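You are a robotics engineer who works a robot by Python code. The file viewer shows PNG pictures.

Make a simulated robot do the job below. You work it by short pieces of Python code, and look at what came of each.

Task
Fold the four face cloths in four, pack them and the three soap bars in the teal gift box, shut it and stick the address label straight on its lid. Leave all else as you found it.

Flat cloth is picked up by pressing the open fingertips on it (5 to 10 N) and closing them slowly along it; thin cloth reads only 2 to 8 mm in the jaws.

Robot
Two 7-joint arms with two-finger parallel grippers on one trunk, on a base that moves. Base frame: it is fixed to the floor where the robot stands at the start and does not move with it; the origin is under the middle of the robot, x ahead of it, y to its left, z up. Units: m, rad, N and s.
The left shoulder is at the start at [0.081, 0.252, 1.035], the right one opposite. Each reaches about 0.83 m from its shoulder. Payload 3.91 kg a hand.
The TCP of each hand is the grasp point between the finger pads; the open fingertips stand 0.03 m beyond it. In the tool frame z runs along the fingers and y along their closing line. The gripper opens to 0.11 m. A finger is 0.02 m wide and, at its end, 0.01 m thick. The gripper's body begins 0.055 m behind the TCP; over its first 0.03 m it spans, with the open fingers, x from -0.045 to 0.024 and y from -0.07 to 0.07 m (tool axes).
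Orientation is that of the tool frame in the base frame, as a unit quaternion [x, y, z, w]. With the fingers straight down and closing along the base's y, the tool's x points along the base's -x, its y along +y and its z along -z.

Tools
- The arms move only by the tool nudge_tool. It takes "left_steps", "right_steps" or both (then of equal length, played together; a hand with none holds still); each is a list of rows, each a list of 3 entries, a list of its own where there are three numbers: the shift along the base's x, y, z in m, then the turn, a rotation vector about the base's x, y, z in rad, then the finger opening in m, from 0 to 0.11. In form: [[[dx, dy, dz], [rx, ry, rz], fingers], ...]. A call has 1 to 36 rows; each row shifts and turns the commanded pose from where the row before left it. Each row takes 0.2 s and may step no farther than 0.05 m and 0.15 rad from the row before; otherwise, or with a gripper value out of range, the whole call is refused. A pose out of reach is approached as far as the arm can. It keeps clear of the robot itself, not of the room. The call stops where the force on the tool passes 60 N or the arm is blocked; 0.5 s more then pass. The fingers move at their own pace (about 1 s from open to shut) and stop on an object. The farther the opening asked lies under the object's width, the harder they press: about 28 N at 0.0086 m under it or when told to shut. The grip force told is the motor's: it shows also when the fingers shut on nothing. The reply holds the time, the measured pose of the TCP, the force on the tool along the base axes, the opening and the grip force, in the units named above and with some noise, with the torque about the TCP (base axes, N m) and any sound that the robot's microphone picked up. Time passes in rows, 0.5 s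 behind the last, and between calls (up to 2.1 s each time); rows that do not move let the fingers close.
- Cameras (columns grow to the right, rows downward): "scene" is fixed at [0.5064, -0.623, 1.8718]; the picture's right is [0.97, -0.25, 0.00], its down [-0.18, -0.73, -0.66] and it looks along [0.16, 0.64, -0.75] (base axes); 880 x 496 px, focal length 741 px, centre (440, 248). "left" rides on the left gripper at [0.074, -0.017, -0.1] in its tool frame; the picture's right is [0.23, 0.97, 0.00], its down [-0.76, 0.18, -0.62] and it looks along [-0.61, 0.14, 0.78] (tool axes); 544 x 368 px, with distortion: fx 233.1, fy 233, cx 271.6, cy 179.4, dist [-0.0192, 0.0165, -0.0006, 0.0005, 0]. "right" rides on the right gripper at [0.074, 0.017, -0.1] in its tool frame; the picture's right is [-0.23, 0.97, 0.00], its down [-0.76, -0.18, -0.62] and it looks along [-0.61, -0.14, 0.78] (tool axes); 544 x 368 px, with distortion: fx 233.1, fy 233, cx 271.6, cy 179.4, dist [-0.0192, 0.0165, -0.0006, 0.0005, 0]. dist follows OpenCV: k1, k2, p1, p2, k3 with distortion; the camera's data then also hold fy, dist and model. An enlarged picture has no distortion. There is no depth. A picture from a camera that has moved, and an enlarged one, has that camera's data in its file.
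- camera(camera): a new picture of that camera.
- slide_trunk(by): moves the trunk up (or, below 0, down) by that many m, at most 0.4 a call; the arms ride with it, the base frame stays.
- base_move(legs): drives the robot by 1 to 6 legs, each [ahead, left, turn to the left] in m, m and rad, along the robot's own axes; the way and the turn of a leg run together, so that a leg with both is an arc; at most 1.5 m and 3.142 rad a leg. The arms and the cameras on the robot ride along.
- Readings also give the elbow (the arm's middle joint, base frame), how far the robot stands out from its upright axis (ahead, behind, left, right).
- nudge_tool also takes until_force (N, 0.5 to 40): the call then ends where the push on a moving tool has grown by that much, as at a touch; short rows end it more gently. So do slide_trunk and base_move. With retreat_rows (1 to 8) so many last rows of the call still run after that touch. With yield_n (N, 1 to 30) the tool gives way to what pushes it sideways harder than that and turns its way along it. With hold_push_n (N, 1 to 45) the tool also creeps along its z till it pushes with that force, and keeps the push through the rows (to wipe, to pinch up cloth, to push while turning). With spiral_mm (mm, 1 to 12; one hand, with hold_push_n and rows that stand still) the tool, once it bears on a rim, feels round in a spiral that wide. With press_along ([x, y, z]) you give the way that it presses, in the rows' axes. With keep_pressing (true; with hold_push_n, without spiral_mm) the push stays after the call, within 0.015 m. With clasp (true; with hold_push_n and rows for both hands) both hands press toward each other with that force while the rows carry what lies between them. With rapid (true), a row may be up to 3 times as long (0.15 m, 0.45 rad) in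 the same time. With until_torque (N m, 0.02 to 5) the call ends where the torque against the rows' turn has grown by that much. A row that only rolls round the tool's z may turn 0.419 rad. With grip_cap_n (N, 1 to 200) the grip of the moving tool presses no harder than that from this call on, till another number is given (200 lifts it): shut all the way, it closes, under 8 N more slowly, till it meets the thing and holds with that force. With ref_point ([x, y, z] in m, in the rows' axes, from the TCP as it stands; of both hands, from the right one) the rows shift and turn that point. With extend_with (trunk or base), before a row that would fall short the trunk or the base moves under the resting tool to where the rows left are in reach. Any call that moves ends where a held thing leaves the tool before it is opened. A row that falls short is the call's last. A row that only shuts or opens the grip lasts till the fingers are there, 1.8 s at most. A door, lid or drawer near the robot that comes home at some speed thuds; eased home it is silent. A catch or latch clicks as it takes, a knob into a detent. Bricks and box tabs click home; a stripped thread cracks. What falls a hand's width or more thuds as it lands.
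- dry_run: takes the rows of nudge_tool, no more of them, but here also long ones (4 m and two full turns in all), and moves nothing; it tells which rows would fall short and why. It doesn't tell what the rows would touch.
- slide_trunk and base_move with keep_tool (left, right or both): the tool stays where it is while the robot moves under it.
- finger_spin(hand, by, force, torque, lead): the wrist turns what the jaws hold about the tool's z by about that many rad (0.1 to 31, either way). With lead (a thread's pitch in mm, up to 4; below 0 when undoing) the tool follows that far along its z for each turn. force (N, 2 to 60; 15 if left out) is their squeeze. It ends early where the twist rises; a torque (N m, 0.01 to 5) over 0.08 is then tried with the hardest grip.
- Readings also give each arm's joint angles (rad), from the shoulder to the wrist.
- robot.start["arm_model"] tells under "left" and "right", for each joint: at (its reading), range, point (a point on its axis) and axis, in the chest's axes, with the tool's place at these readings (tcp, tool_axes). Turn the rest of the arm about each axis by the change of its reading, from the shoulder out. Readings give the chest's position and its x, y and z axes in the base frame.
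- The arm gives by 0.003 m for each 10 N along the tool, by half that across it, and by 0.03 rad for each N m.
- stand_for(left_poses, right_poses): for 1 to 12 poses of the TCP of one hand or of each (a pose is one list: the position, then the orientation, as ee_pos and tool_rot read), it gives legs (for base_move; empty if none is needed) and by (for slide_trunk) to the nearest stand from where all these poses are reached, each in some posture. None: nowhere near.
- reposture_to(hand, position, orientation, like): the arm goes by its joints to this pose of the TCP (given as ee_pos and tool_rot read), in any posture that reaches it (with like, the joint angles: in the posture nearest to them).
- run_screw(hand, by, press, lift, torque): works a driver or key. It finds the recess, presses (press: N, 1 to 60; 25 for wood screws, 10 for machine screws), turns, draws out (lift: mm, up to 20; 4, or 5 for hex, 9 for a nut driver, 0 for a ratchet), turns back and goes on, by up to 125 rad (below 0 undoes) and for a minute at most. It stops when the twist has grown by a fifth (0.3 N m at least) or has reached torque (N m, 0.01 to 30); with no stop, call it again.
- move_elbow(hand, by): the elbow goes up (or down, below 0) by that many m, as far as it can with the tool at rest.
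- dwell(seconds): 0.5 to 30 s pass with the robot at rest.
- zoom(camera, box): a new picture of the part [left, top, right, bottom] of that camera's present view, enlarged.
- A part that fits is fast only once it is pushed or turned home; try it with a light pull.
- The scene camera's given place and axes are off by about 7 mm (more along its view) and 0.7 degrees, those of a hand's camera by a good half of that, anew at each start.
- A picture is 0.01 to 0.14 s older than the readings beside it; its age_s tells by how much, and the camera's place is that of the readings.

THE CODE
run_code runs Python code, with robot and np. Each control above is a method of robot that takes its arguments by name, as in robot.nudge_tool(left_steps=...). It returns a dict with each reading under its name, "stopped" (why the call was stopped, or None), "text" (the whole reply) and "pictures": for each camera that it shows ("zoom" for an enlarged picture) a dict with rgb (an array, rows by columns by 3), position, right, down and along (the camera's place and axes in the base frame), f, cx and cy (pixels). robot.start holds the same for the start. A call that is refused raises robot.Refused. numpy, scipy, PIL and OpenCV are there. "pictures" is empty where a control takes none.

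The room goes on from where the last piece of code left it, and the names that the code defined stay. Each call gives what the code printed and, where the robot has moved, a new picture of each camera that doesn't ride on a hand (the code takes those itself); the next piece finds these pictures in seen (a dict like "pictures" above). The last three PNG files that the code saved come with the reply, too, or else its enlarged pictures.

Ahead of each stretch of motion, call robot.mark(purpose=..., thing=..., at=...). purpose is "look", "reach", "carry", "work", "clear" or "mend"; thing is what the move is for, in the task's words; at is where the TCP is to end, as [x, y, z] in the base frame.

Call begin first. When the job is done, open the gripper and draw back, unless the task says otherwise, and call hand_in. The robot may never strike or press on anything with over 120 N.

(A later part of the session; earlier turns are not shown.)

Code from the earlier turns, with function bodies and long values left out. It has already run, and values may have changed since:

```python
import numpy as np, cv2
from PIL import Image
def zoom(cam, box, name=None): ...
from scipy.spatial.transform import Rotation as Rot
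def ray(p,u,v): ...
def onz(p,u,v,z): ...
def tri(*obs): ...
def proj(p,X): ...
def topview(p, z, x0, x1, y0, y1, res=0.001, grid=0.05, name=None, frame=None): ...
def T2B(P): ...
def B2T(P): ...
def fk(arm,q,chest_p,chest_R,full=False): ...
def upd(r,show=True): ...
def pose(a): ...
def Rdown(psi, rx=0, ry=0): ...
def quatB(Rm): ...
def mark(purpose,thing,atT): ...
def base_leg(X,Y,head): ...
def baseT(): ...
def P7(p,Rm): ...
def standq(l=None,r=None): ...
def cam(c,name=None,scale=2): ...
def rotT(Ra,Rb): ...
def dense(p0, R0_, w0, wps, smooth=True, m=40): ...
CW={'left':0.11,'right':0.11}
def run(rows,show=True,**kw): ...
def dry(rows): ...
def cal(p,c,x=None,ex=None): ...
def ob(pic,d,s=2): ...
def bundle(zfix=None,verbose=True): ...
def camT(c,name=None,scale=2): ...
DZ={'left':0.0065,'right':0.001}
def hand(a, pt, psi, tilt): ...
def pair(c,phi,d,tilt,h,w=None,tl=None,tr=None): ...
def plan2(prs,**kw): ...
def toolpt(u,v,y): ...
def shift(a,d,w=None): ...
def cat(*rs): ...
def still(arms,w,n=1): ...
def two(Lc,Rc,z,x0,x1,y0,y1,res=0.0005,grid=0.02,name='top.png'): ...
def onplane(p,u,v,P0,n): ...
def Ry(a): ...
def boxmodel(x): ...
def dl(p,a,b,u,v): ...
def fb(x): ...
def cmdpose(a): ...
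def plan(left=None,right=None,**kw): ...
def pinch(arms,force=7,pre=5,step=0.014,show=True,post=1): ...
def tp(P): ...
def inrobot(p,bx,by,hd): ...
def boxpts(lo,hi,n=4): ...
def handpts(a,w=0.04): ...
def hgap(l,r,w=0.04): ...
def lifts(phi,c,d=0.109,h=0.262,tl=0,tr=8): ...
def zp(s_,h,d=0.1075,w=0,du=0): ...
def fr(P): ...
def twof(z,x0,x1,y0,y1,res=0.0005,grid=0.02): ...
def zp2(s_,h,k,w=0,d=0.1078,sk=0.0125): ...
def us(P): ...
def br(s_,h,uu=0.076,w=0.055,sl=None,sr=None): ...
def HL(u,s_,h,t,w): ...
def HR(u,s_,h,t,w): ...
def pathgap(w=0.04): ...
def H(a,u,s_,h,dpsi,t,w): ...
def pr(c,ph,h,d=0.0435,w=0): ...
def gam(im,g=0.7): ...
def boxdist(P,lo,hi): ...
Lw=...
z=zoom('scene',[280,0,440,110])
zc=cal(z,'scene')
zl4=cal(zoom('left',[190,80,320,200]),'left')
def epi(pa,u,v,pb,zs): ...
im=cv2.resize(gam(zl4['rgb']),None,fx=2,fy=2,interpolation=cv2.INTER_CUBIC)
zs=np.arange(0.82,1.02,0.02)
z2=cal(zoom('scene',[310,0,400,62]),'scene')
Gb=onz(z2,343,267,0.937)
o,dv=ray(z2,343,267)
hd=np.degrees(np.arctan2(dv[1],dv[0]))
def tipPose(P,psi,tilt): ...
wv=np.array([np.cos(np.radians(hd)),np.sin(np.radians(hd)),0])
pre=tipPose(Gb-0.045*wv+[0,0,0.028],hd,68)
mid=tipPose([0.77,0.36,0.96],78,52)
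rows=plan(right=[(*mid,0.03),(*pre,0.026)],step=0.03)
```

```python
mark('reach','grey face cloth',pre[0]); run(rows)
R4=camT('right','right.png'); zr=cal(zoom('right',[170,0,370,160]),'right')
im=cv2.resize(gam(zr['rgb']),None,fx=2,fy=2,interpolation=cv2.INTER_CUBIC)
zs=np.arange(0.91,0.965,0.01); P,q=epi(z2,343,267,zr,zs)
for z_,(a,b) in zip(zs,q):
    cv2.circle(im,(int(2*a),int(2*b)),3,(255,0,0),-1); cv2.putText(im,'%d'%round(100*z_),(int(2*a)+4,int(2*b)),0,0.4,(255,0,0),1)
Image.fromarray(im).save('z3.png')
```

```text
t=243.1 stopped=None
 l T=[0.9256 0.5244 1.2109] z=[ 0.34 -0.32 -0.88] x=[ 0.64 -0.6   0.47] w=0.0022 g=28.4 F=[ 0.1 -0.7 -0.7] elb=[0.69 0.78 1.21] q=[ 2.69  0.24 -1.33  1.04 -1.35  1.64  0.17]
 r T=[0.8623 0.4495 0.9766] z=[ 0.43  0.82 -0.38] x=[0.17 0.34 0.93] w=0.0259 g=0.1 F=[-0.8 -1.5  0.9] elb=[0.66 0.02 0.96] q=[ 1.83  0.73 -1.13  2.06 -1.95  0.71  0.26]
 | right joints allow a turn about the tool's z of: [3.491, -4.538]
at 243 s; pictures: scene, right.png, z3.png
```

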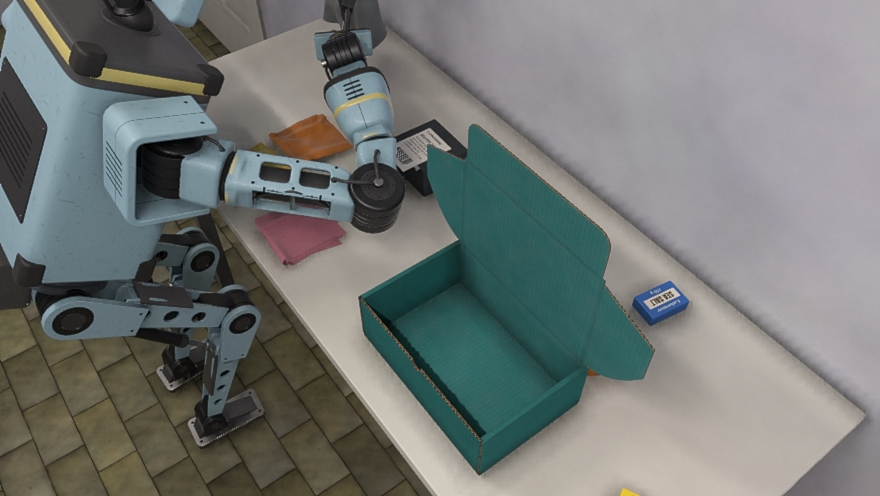

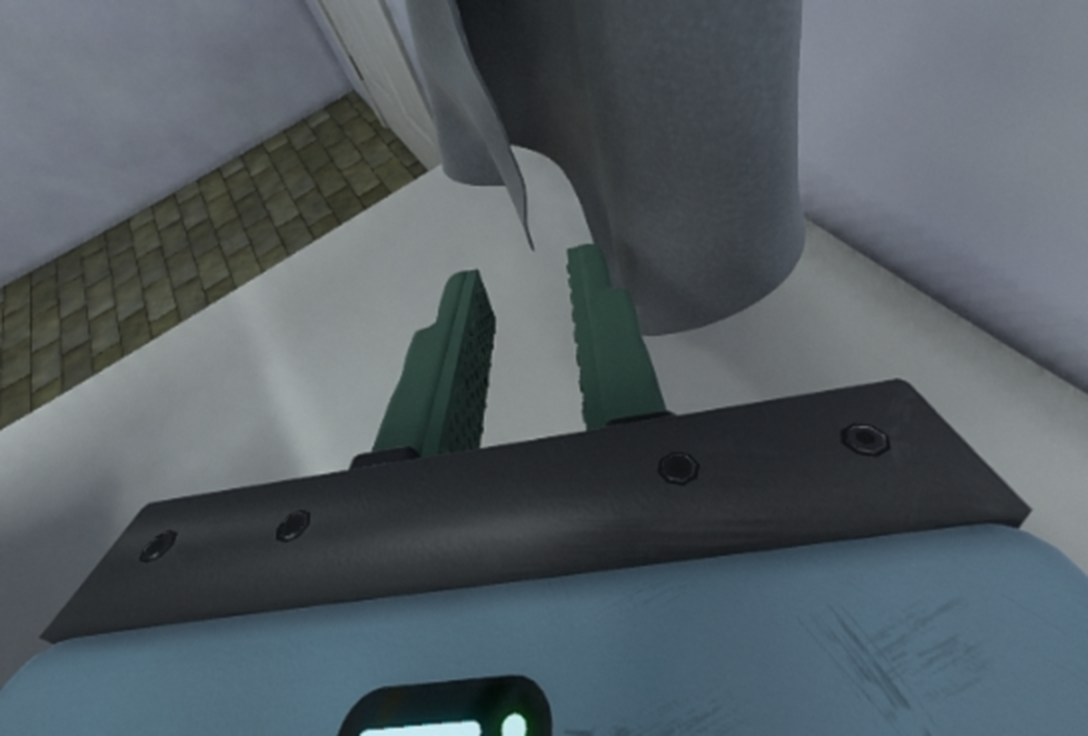

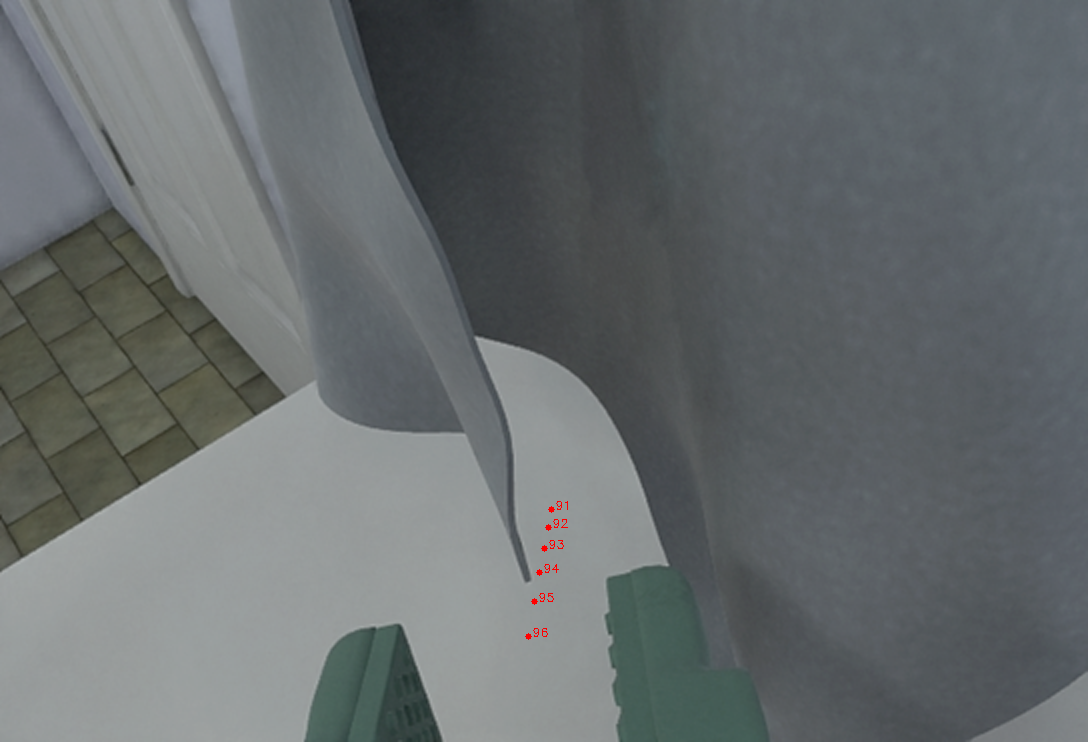

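```python
Gb=onz(zr,528/2,581/2,0.9425); print(Gb, tri((zr,528/2,581/2),(z2,343,267)))
t,Rm=pose('right'); print(Rm.T@(Gb-t))
tg=tipPose(Gb+0.018*wv+[0,0,0.0145],hd,68)
mark('reach','grey face cloth',tg[0]); run(plan(right=[(*tg,0.026)],step=0.016),show=False)
R4=camT('right','right.png')
run(still(['right'],0.0,2))
R5=camT('right','left.png')
```

```text
[0.8907 0.5066 0.9425] (array([0.8906, 0.5042, 0.9443]), [0.0008, 0.0008])
[-0.0074 -0.0015  0.0718]
t=245.5 stopped=None
 l T=[0.9258 0.5244 1.2108] z=[ 0.34 -0.32 -0.88] x=[ 0.65 -0.6   0.47] w=0.0022 g=27.9 F=[ 0.1 -0.7 -0.7] elb=[0.69 0.78 1.21] q=[ 2.69  0.24 -1.34  1.04 -1.35  1.64  0.17]
 r T=[0.8861 0.4977 0.9679] z=[ 0.43  0.82 -0.37] x=[0.17 0.33 0.93] w=0.0019 g=27.7 F=[-0.7 -1.4  0.9] elb=[0.69 0.07 0.95] q=[ 1.84  0.56 -1.17  1.93 -2.04  0.7   0.28]
 | right joints allow a turn about the tool's z of: [3.491, -4.538]
at 246 s; pictures: scene, right.png, left.png
```

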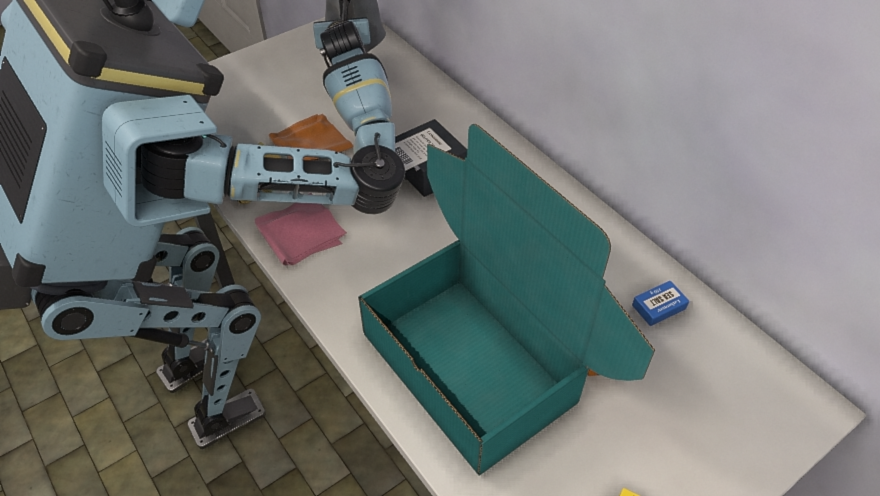

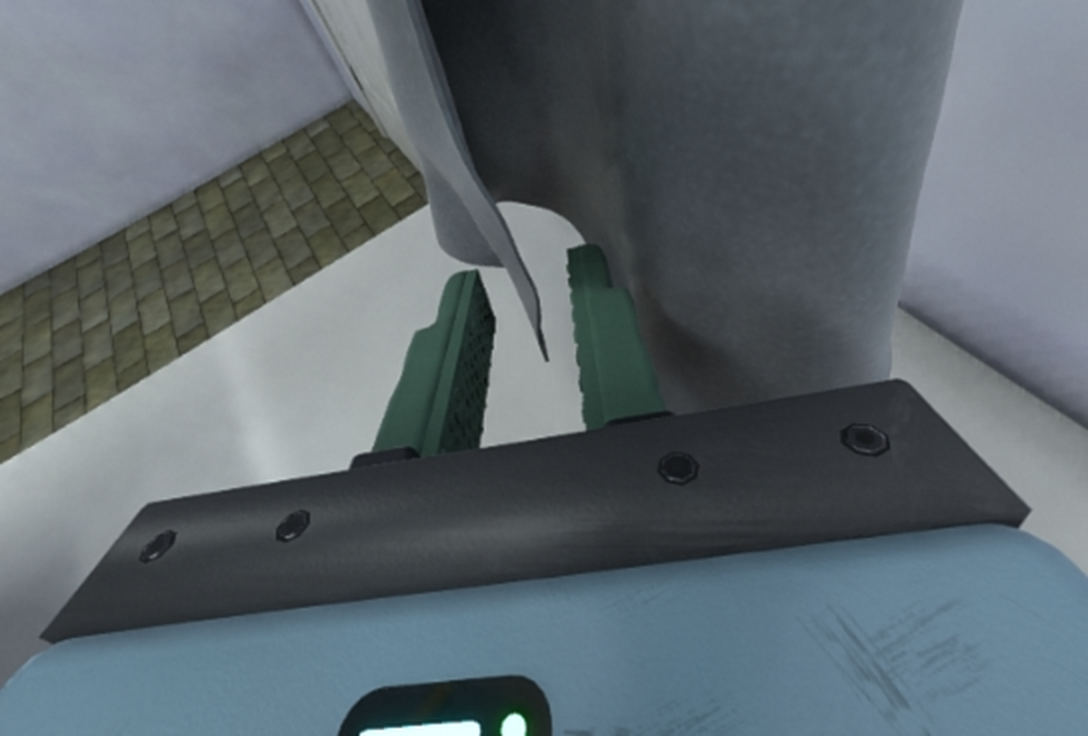

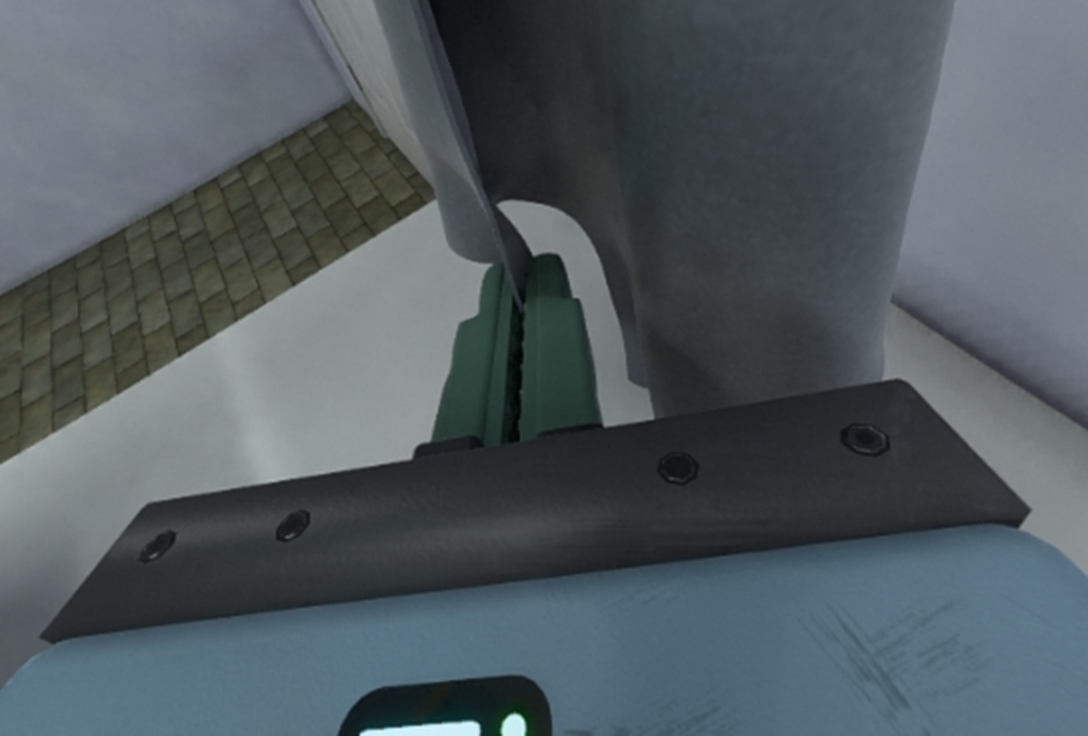

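```python
def tipof(a): t,Rm=pose(a); return t+Rm@[0,0,0.03]
tl0,tr0=tipof('left'),tipof('right'); print(tl0,tr0,np.linalg.norm(tl0-tr0))
D=0.216; Lw=[];Rw=[]
for k,(ang,rz,ps_l,t_l,ps_r,t_r) in enumerate([(68,0.985,-10,22,68,56),(45,1.03,25,14,75,42),(22,1.06,60,6,83,26),(0,1.068,88,0,90,12)]):
    f=(k+1)/4; r_=np.array([0.899+0.011*f,0.520-0.003*f,rz]); hdg=np.radians(55+35*f)
    l_=r_+D*np.array([np.cos(np.radians(ang))*np.cos(hdg),np.cos(np.radians(ang))*np.sin(hdg),np.sin(np.radians(ang))])+[0,0,0.005*f]
    Lw.append((*tipPose(l_,ps_l,t_l),0)); Rw.append((*tipPose(r_,ps_r,t_r),0)); print(l_,r_)
rows=plan(left=Lw,right=Rw,step=0.025); print(pathgap(0))
lay=[(0.902,0.236),(0.87,0.208),(0.80,0.14),(0.73,0.07),(0.68,0.022),(0.662,0.008)]
Lw2=[(*hand('left',[x,0.733,h],88-40*i/5,25*i/5),0) for i,(x,h) in enumerate(lay)]; Rw2=[(*hand('right',[x,0.515,h],90,10-2*i),0) for i,(x,h) in enumerate(lay)]
dry(plan(left=Lw+Lw2,right=Rw+Rw2,step=0.04)); print(pathgap(0).min())
```

```text
[0.936  0.5148 1.1843] [0.8991 0.5224 0.9568] 0.23057821873066106
[0.9375 0.5918 1.1865] [0.9018 0.5192 0.985 ]
[0.9504 0.6642 1.1852] [0.9045 0.5185 1.03  ]
[0.9377 0.7157 1.1447] [0.9073 0.5178 1.06  ]
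[0.91  0.733 1.073] [0.91  0.517 1.068]
[0.118 0.118 0.119 0.121 0.124 0.126 0.118 0.111 0.105 0.103 0.103 0.104
 0.106 0.106 0.104 0.102 0.099 0.099 0.096 0.095]
DRY 29 rows: left hand would fall short: row 27, 28, 29 (row 27: joint 4 at its end (1 is at the shoulder); short by 0.009 m and 0.017 rad; the last pose is in reach with the trunk moved by 0.15 m; with extend_with the robot looks for a place from which the rows are in reach)
0.015
at 246 s; pictures: scene
```

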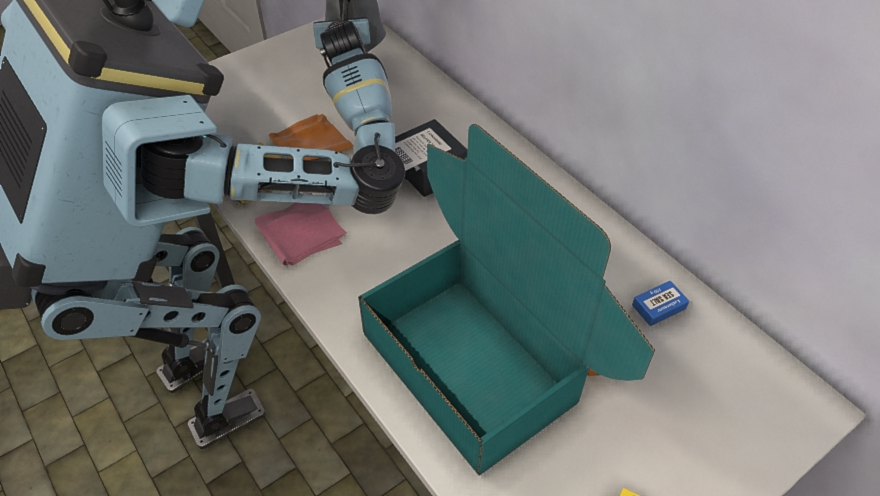

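```python
print(tipof('left'),tipof('right'),baseT())
S=camT('scene','s.png')
```

```text
[0.936  0.5148 1.1843] [0.8991 0.5224 0.9568] (array([0.3242, 0.4751]), np.float64(0.02565783092711538))
at 246 s; pictures: s.png
```

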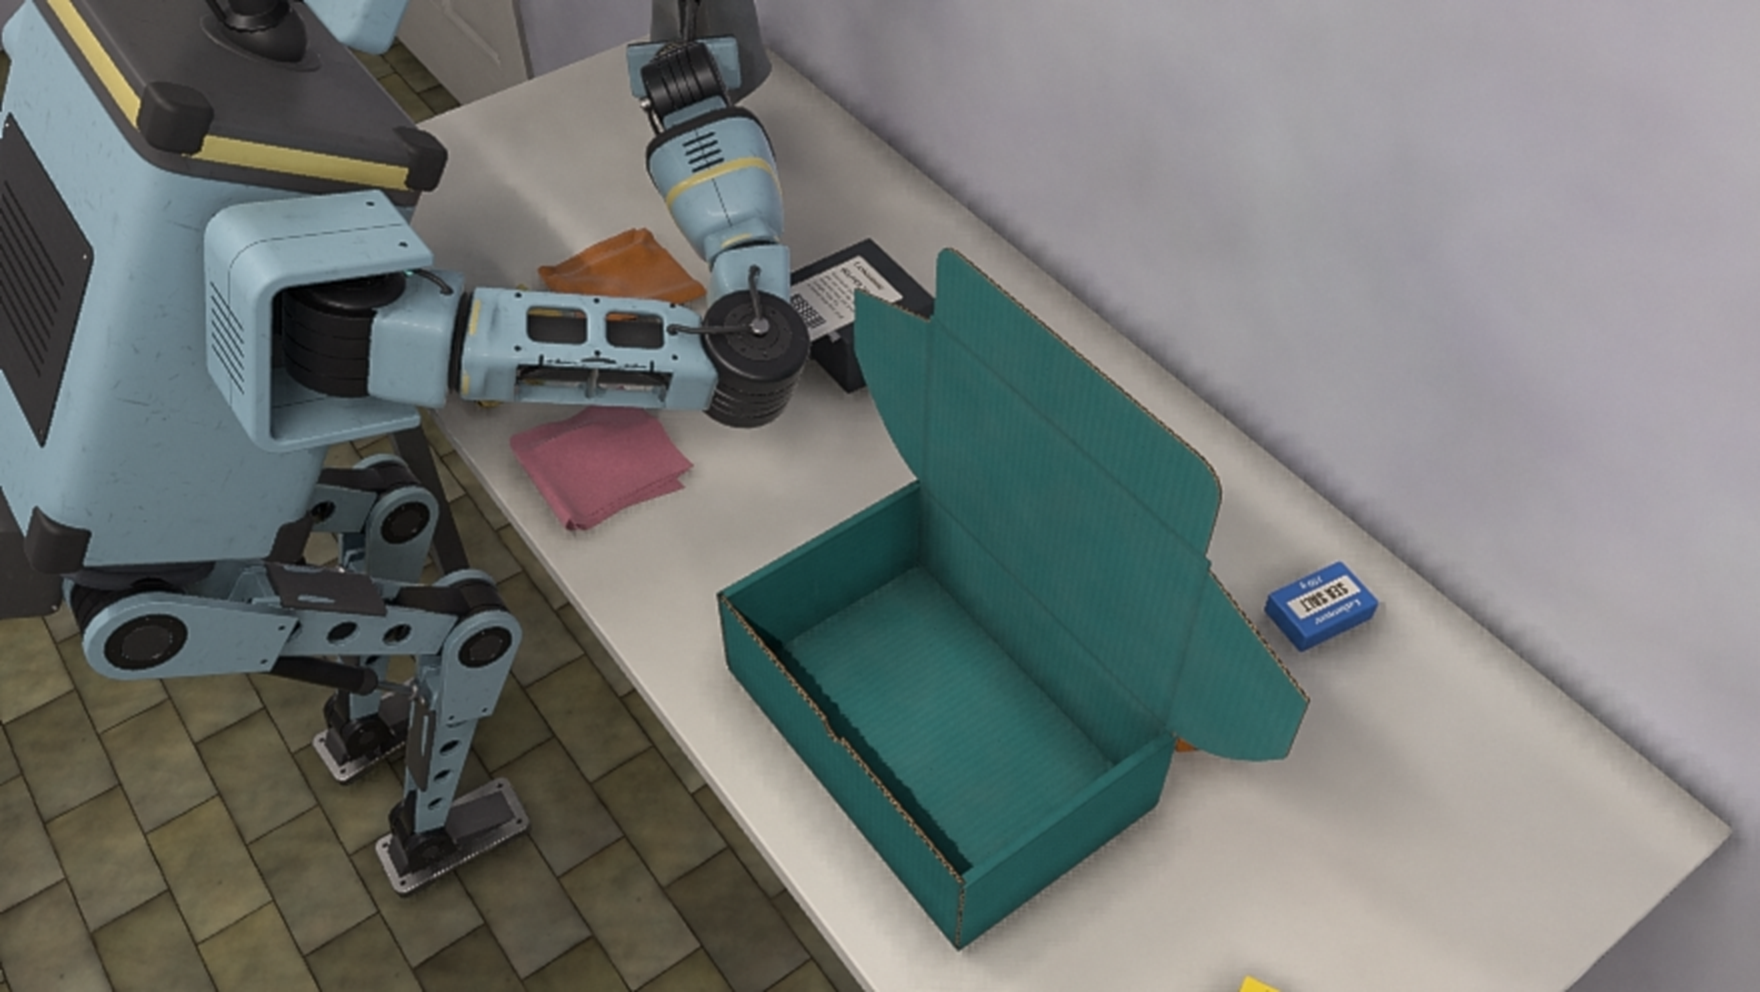

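```python
def desc(w):
    p,R,_=w; 
    return np.round(p+R@[0,0,0.03],3), np.round(R[:,0],2), np.round(R[:,2],2)
for l,r in zip(Lw,Rw): print(desc(l),desc(r),l[2],r[2])
print(CW)
L=camT('left','l.png');R=camT('right','r.png')
```

```text
(array([0.938, 0.592, 1.187]), array([ 0.91, -0.16,  0.37]), array([ 0.37, -0.07, -0.93])) (array([0.902, 0.519, 0.985]), array([0.21, 0.52, 0.83]), array([ 0.31,  0.77, -0.56])) 0 0
(array([0.95 , 0.664, 1.185]), array([0.88, 0.41, 0.24]), array([ 0.22,  0.1 , -0.97])) (array([0.904, 0.519, 1.03 ]), array([0.19, 0.72, 0.67]), array([ 0.17,  0.65, -0.74])) 0 0
(array([0.938, 0.716, 1.145]), array([0.5 , 0.86, 0.1 ]), array([ 0.05,  0.09, -0.99])) (array([0.907, 0.518, 1.06 ]), array([0.11, 0.89, 0.44]), array([ 0.05,  0.44, -0.9 ])) 0 0
(array([0.91 , 0.733, 1.073]), array([0.03, 1.  , 0.  ]), array([ 0.,  0., -1.])) (array([0.91 , 0.517, 1.068]), array([0.  , 0.98, 0.21]), array([ 0.  ,  0.21, -0.98])) 0 0
{'left': 0.0, 'right': 0.0}
at 246 s; pictures: l.png, r.png
```

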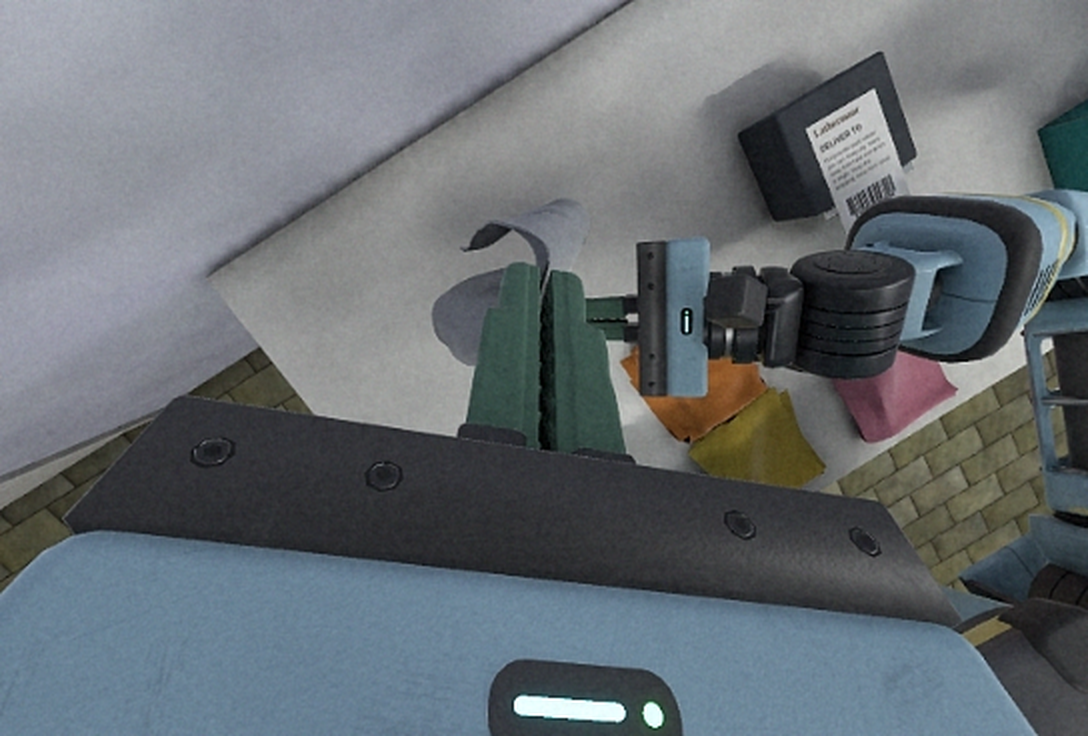

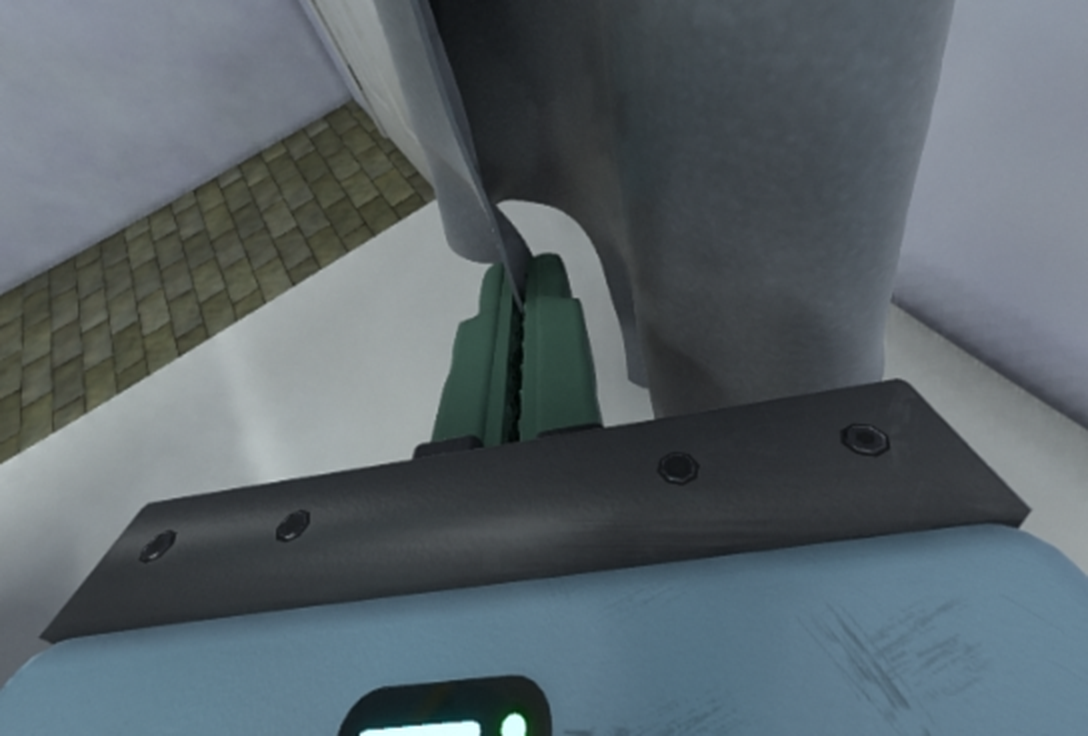

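```python
def tp(P,psi,tilt=0,ry=0,rx=0):
    Rm=Rot.from_rotvec(np.radians([rx,ry,0])).as_matrix()@Rdown(psi)@Rot.from_euler('y',tilt,degrees=True).as_matrix()
    return np.array(P,float)-Rm@[0,0,0.03],Rm
print(tp([0,0,0],90,0,-20)[1][:,2])
Lw2=Lw[:3]+[(*tp([0.925,0.733,1.073],88,0,-3),0)]
Rw2=Rw[:3]+[(*tp([0.922,0.517,1.068],90,12,-8),0)]
lay=[(0.917,0.236),(0.885,0.208),(0.815,0.14),(0.745,0.07),(0.695,0.022),(0.677,0.008)]
ryL=[-5,-8,-10,-8,-3,0]; ryR=[-10,-14,-20,-25,-25,-25]
LL=[(*tp([x,0.733,0.80+DZ['left']+h],88,0,a),0) for (x,h),a in zip(lay,ryL)]
RR=[(*tp([x,0.516,0.80+DZ['right']+h],90,t,a),0) for (x,h),a,t in zip(lay,ryR,[12,10,8,5,3,3])]
rows=plan(left=Lw2+LL,right=Rw2+RR,step=0.025); print(pathgap(0.01)); dry(rows)
```

```text
[ 0.342   0.     -0.9397]
[0.114 0.114 0.115 0.116 0.119 0.123 0.118 0.111 0.105 0.103 0.103 0.104
 0.106 0.106 0.104 0.102 0.101 0.101 0.098 0.096 0.096 0.093 0.09  0.089
 0.088 0.087 0.086 0.083 0.081 0.079 0.078 0.077 0.076 0.077 0.077]
DRY 34 rows: every row is in reach
at 246 s; pictures: scene
```

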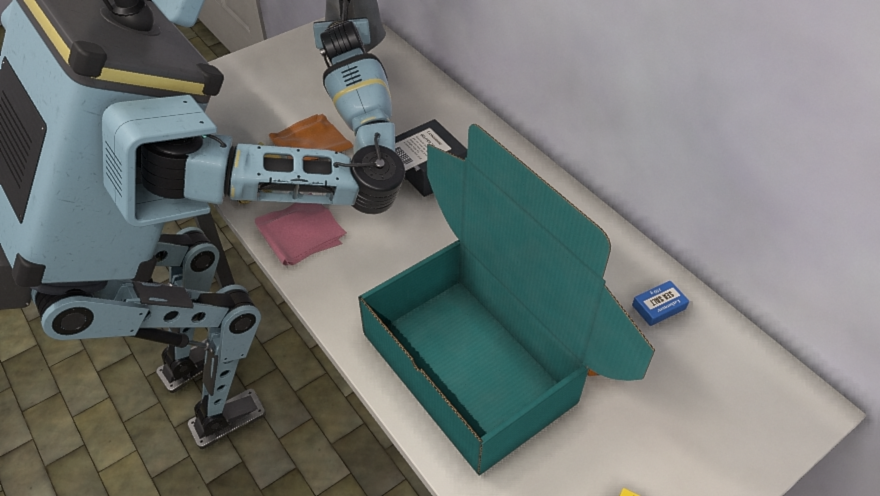

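```python
mark('work','grey face cloth',Lw2[-1][0])
rows=plan(left=Lw2,right=Rw2,step=0.025); r=run(rows)
L=camT('left','l.png');R=camT('right','r.png')
print(tipof('left'),tipof('right'))
```

```text
t=249.8 stopped=None
 l T=[0.9236 0.7321 1.1031] z=[ 0.04 -0.01 -1.  ] x=[ 0.04  1.   -0.  ] w=0.0022 g=28.5 F=[-0.1  0.  -0.1] elb=[0.66 0.88 1.19] q=[ 2.71  0.56 -1.73  1.16 -1.22  1.84  2.15]
 r T=[0.9176 0.5106 1.0978] z=[ 0.14  0.21 -0.97] x=[-0.03  0.98  0.21] w=0.0019 g=28.4 F=[-0.5 -0.5  0. ] elb=[0.72 0.25 1.16] q=[ 2.51  0.   -1.33  0.94 -1.42  1.72 -0.58]
 | left joints allow a turn about the tool's z of: [5.061, -0.873] | right joints allow a turn about the tool's z of: [3.665, -2.443]
[0.9249 0.7319 1.0731] [0.9217 0.5168 1.0687]
at 250 s; pictures: scene, l.png, r.png
```

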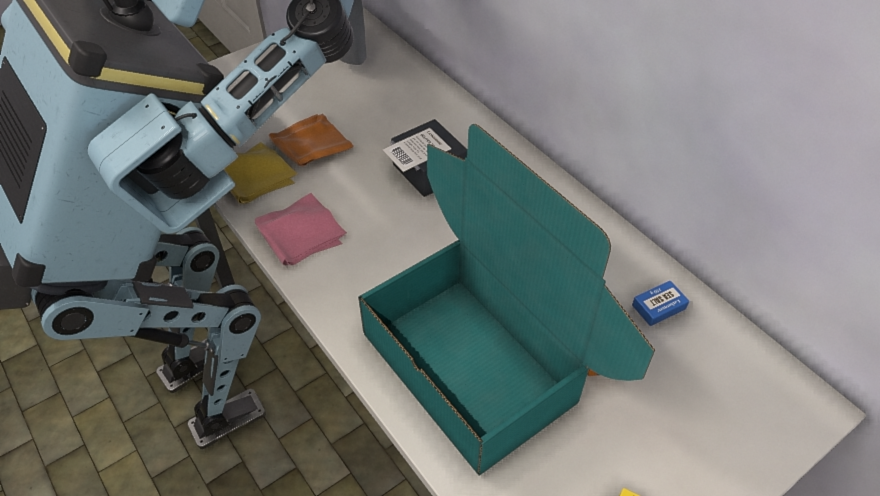

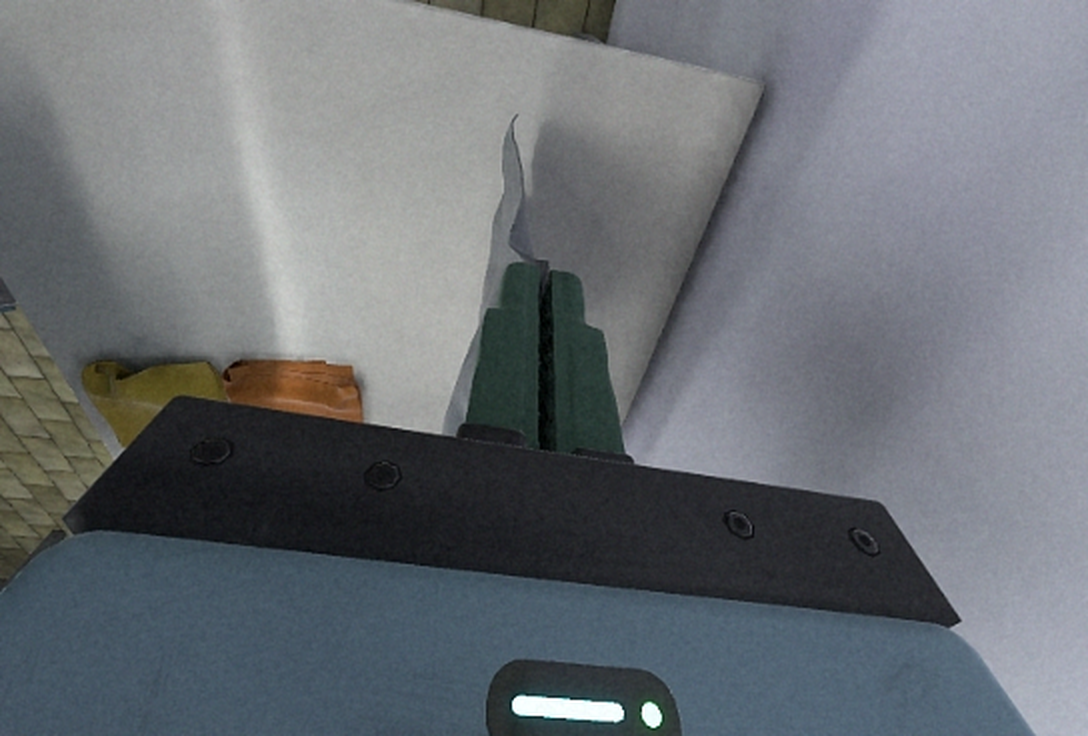

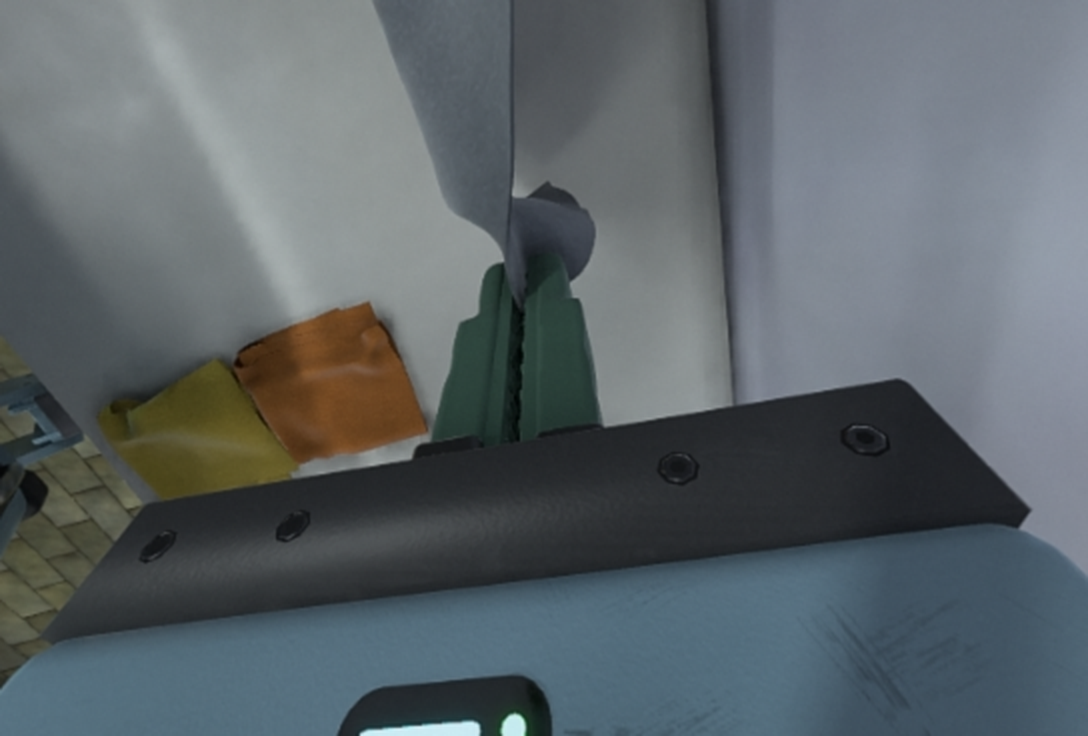

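```python
zr=cal(zoom('right',[200,40,340,170],'zr.png'),'right')
zs=cal(zoom('scene',[260,0,400,90],'zs.png'),'scene')
zl=cal(zoom('left',[190,40,330,200],'zl.png'),'left')
```

```text
at 251 s; pictures: zr.png, zs.png, zl.png
```

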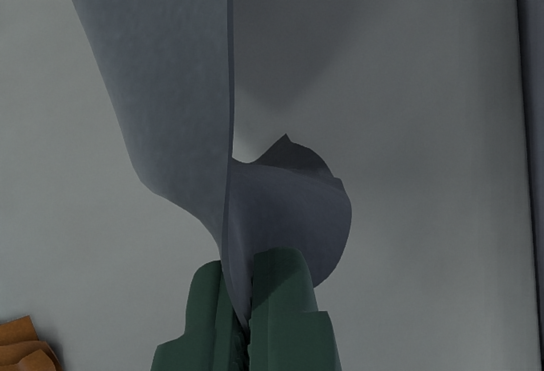

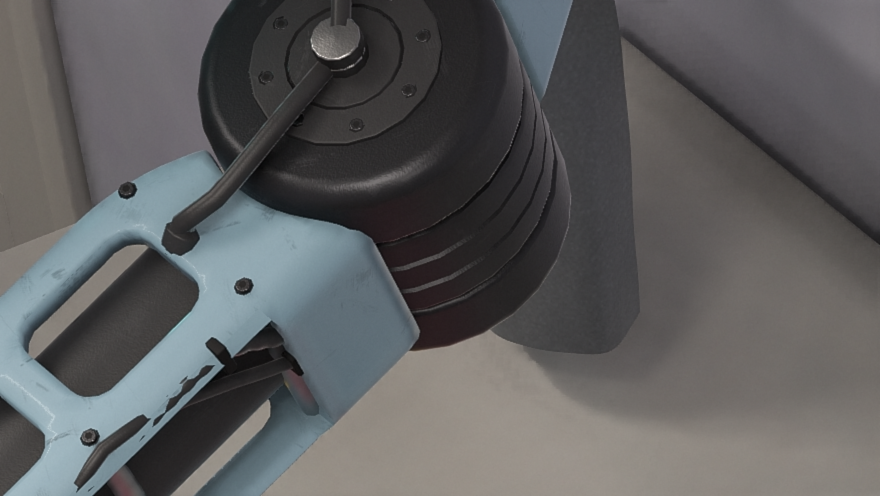

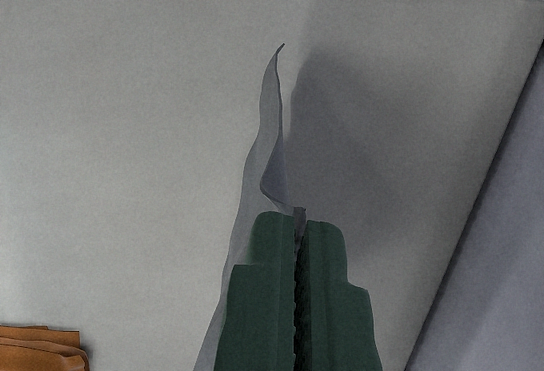

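```python
Rw3=[(*tp([0.922,0.508,1.071],90,-20,-18),0)]
Lw3=[(*pose('left'),0)]
rows=plan(right=Rw3,step=0.025,rstep=0.12); print(pathgap(0.01)); dry(rows)
ryR=[-18,-20,-22,-25,-25,-25]
RR=[(*tp([x,0.508,0.80+DZ['right']+h+0.003],90,-20,a),0) for (x,h),a in zip(lay,ryR)]
rows=plan(left=Lw3+LL,right=Rw3+RR,step=0.025); print(pathgap(0.01)); dry(rows)
```

```text
[0.095 0.086 0.072 0.06  0.048 0.038 0.033]
DRY 6 rows: right hand would fall short: row 5, 6 (row 5: the arm would meet the robot's body; short by 0.002 m and 0.122 rad; the last pose is in reach with the trunk moved by 0.1 m; with extend_with the robot looks for a place from which the rows are in reach)
[0.095 0.085 0.069 0.056 0.044 0.034 0.034 0.033 0.033 0.033 0.033 0.033
 0.033 0.033 0.034 0.034 0.034 0.033 0.032 0.032 0.032 0.032]
DRY 21 rows: right hand would fall short: row 4, 5 (row 4: the arm would meet the robot's body; short by 0.001 m and 0.052 rad; another posture of the arm reaches the last pose; with extend_with the robot looks for a place from which the rows are in reach)
at 251 s; pictures: scene
```

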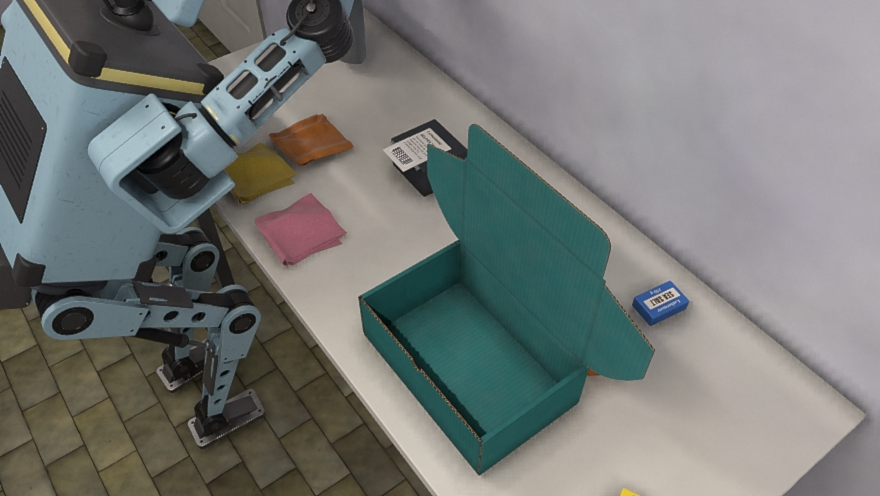

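```python
for t_,ry_,psi_ in [(-12,-10,90),(-15,-10,90),(-15,-20,90),(-20,-25,90),(-20,-8,90)]:
    Rw3=[(*tp([0.922,0.508,1.071],psi_,t_,ry_),0)]
    rows=plan(right=Rw3,step=0.025,rstep=0.12); print(t_,ry_,pathgap(0.01)[-1]); dry(rows)
```

```text
-12 -10 0.046
DRY 5 rows: right hand would fall short: row 4, 5 (row 4: the arm would meet the robot's body; short by 0.001 m and 0.07 rad; the last pose is in reach with the trunk moved by 0.1 m; with extend_with the robot looks for a place from which the rows are in reach)
-15 -10 0.041
DRY 5 rows: right hand would fall short: row 4, 5 (row 4: the arm would meet the robot's body; short by 0.001 m and 0.122 rad; the last pose is in reach with the trunk moved by 0.15 m; with extend_with the robot looks for a place from which the rows are in reach)
-15 -20 0.042
DRY 6 rows: every row is in reach
-20 -25 0.031
DRY 7 rows: every row is in reach
-20 -8 0.03
DRY 6 rows: right hand would fall short: row 4, 5, 6 (row 4: the arm would meet the robot's body; short by 0.001 m and 0.105 rad; no clear posture reaches the last pose from here; it does with the base 0.1 m ahead and 0.0 to the left; it does with the tool turned by [0.454, -0.192, 0.175] rad about the base axes; with extend_with the robot looks for a place from which the rows are in reach)
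at 251 s; pictures: scene
```

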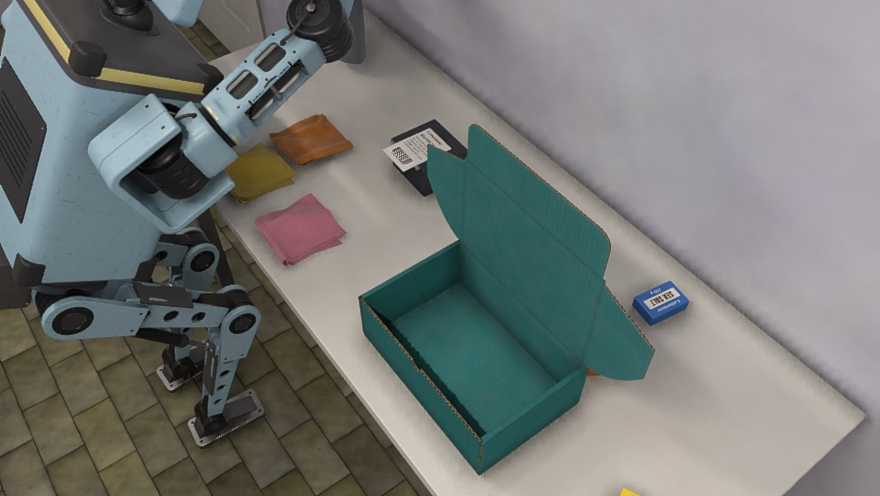

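```python
Rw3=[(*tp([0.922,0.507,1.071],90,-20,-24),0)]
rows=plan(right=Rw3,step=0.025,rstep=0.12); d=dry(rows)
mark('work','grey face cloth',Rw3[-1][0])
r=run(rows)
L=camT('left','l.png');R=camT('right','r.png')
print(tipof('left'),tipof('right'))
```

```text
DRY 7 rows: right hand would fall short: row 7 (row 7: the arm would meet the robot's body; short by 0.001 m and 0.052 rad; the last pose is in reach with the trunk moved by 0.05 m; with extend_with the robot looks for a place from which the rows are in reach)
t=252.6 stopped=None
 l T=[0.9236 0.7322 1.1032] z=[ 0.05 -0.   -1.  ] x=[ 0.04  1.   -0.  ] w=0.0022 g=28.3 F=[ 0.1 -0.3 -0.6] elb=[0.66 0.88 1.19] q=[ 2.71  0.56 -1.73  1.16 -1.22  1.84  2.15]
 r T=[0.9116 0.5164 1.0961] z=[ 0.37 -0.3  -0.88] x=[ 0.12  0.95 -0.27] w=0.0019 g=28.0 F=[-0.4 -0.5  0.2] elb=[0.69 0.32 1.19] q=[ 2.66 -0.19 -1.61  0.9  -1.6   1.86 -0.5 ]
 | right hand out of reach, approached as far as the arm can: row 7 (row 7: the arm would meet the robot's body; short by 0.001 m and 0.052 rad) | right joints allow a turn about the tool's z of: [3.316, -2.443]
[0.925  0.732  1.0732] [0.9226 0.5075 1.0697]
at 253 s; pictures: scene, l.png, r.png
```

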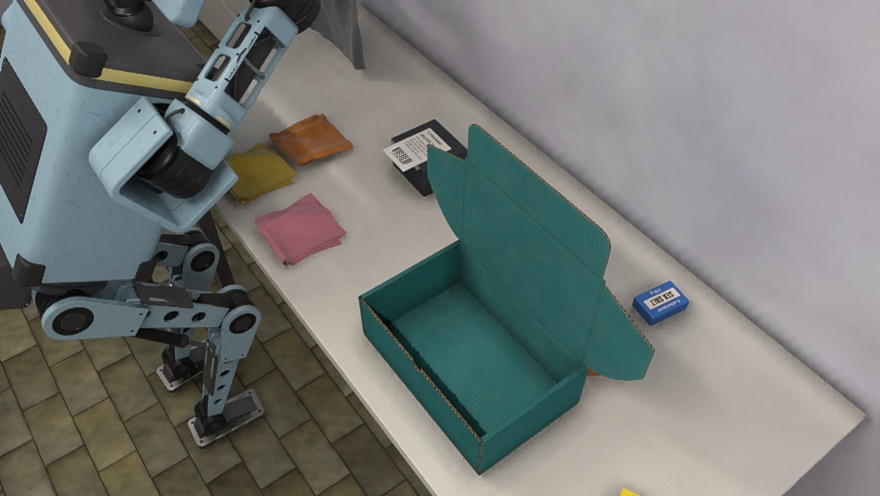

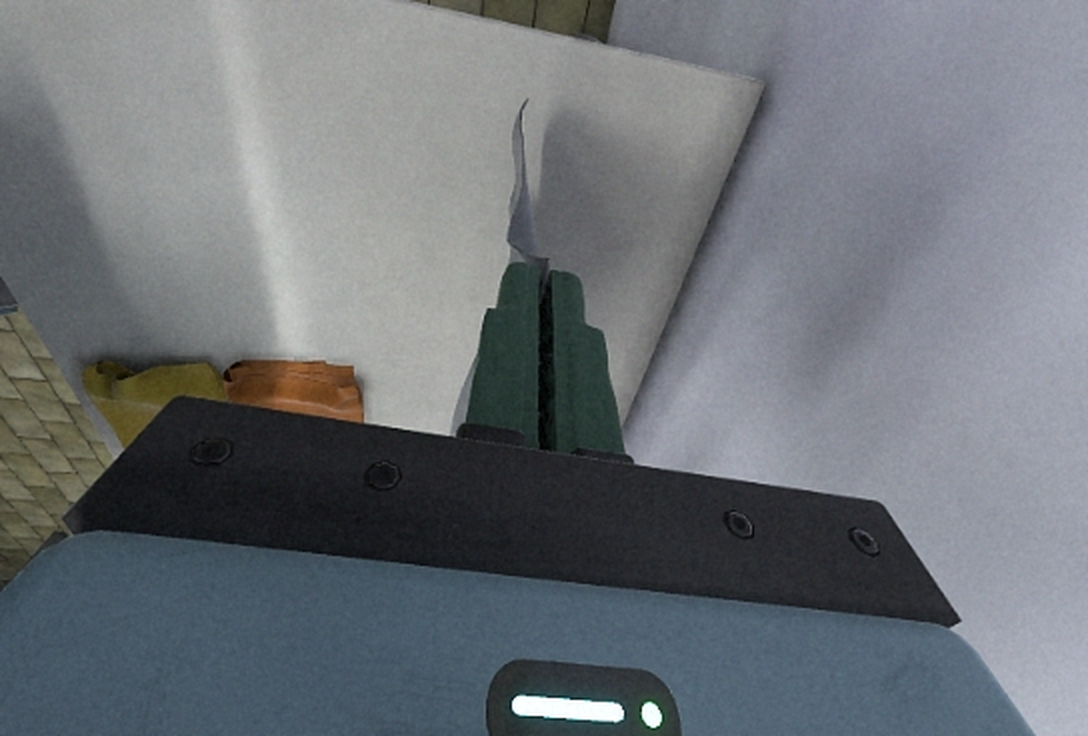

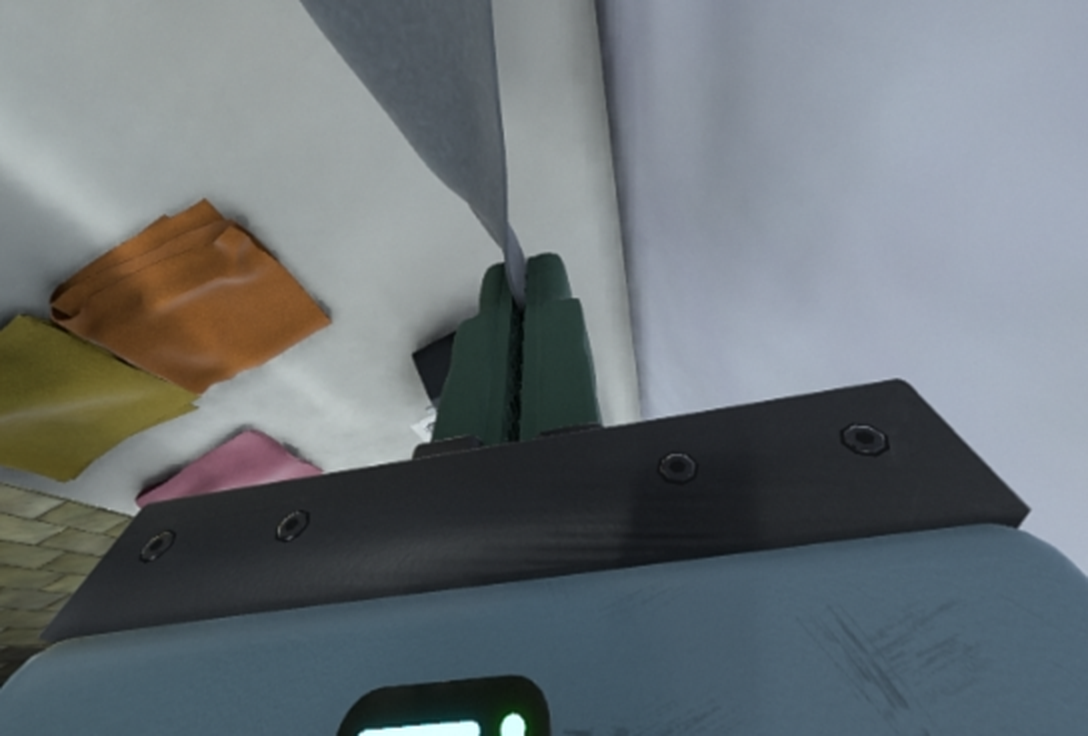

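```python
zs=cal(zoom('scene',[280,0,420,90],'zs.png'),'scene')
ryR=[-23,-24,-25,-25,-25,-25]
RR=[(*tp([x,0.508,0.80+DZ['right']+h+0.003],90,t,a),0) for (x,h),a,t in zip(lay,ryR,[-17,-17,-17,-16,-14,-12])]
rows=plan(left=LL,right=RR,step=0.025); print(pathgap(0.01)); dry(rows)
```

```text
[0.037 0.037 0.038 0.039 0.039 0.039 0.039 0.039 0.04  0.04  0.04  0.04
 0.041 0.042 0.043 0.047 0.049]
DRY 16 rows: every row is in reach
at 254 s; pictures: scene, zs.png
```

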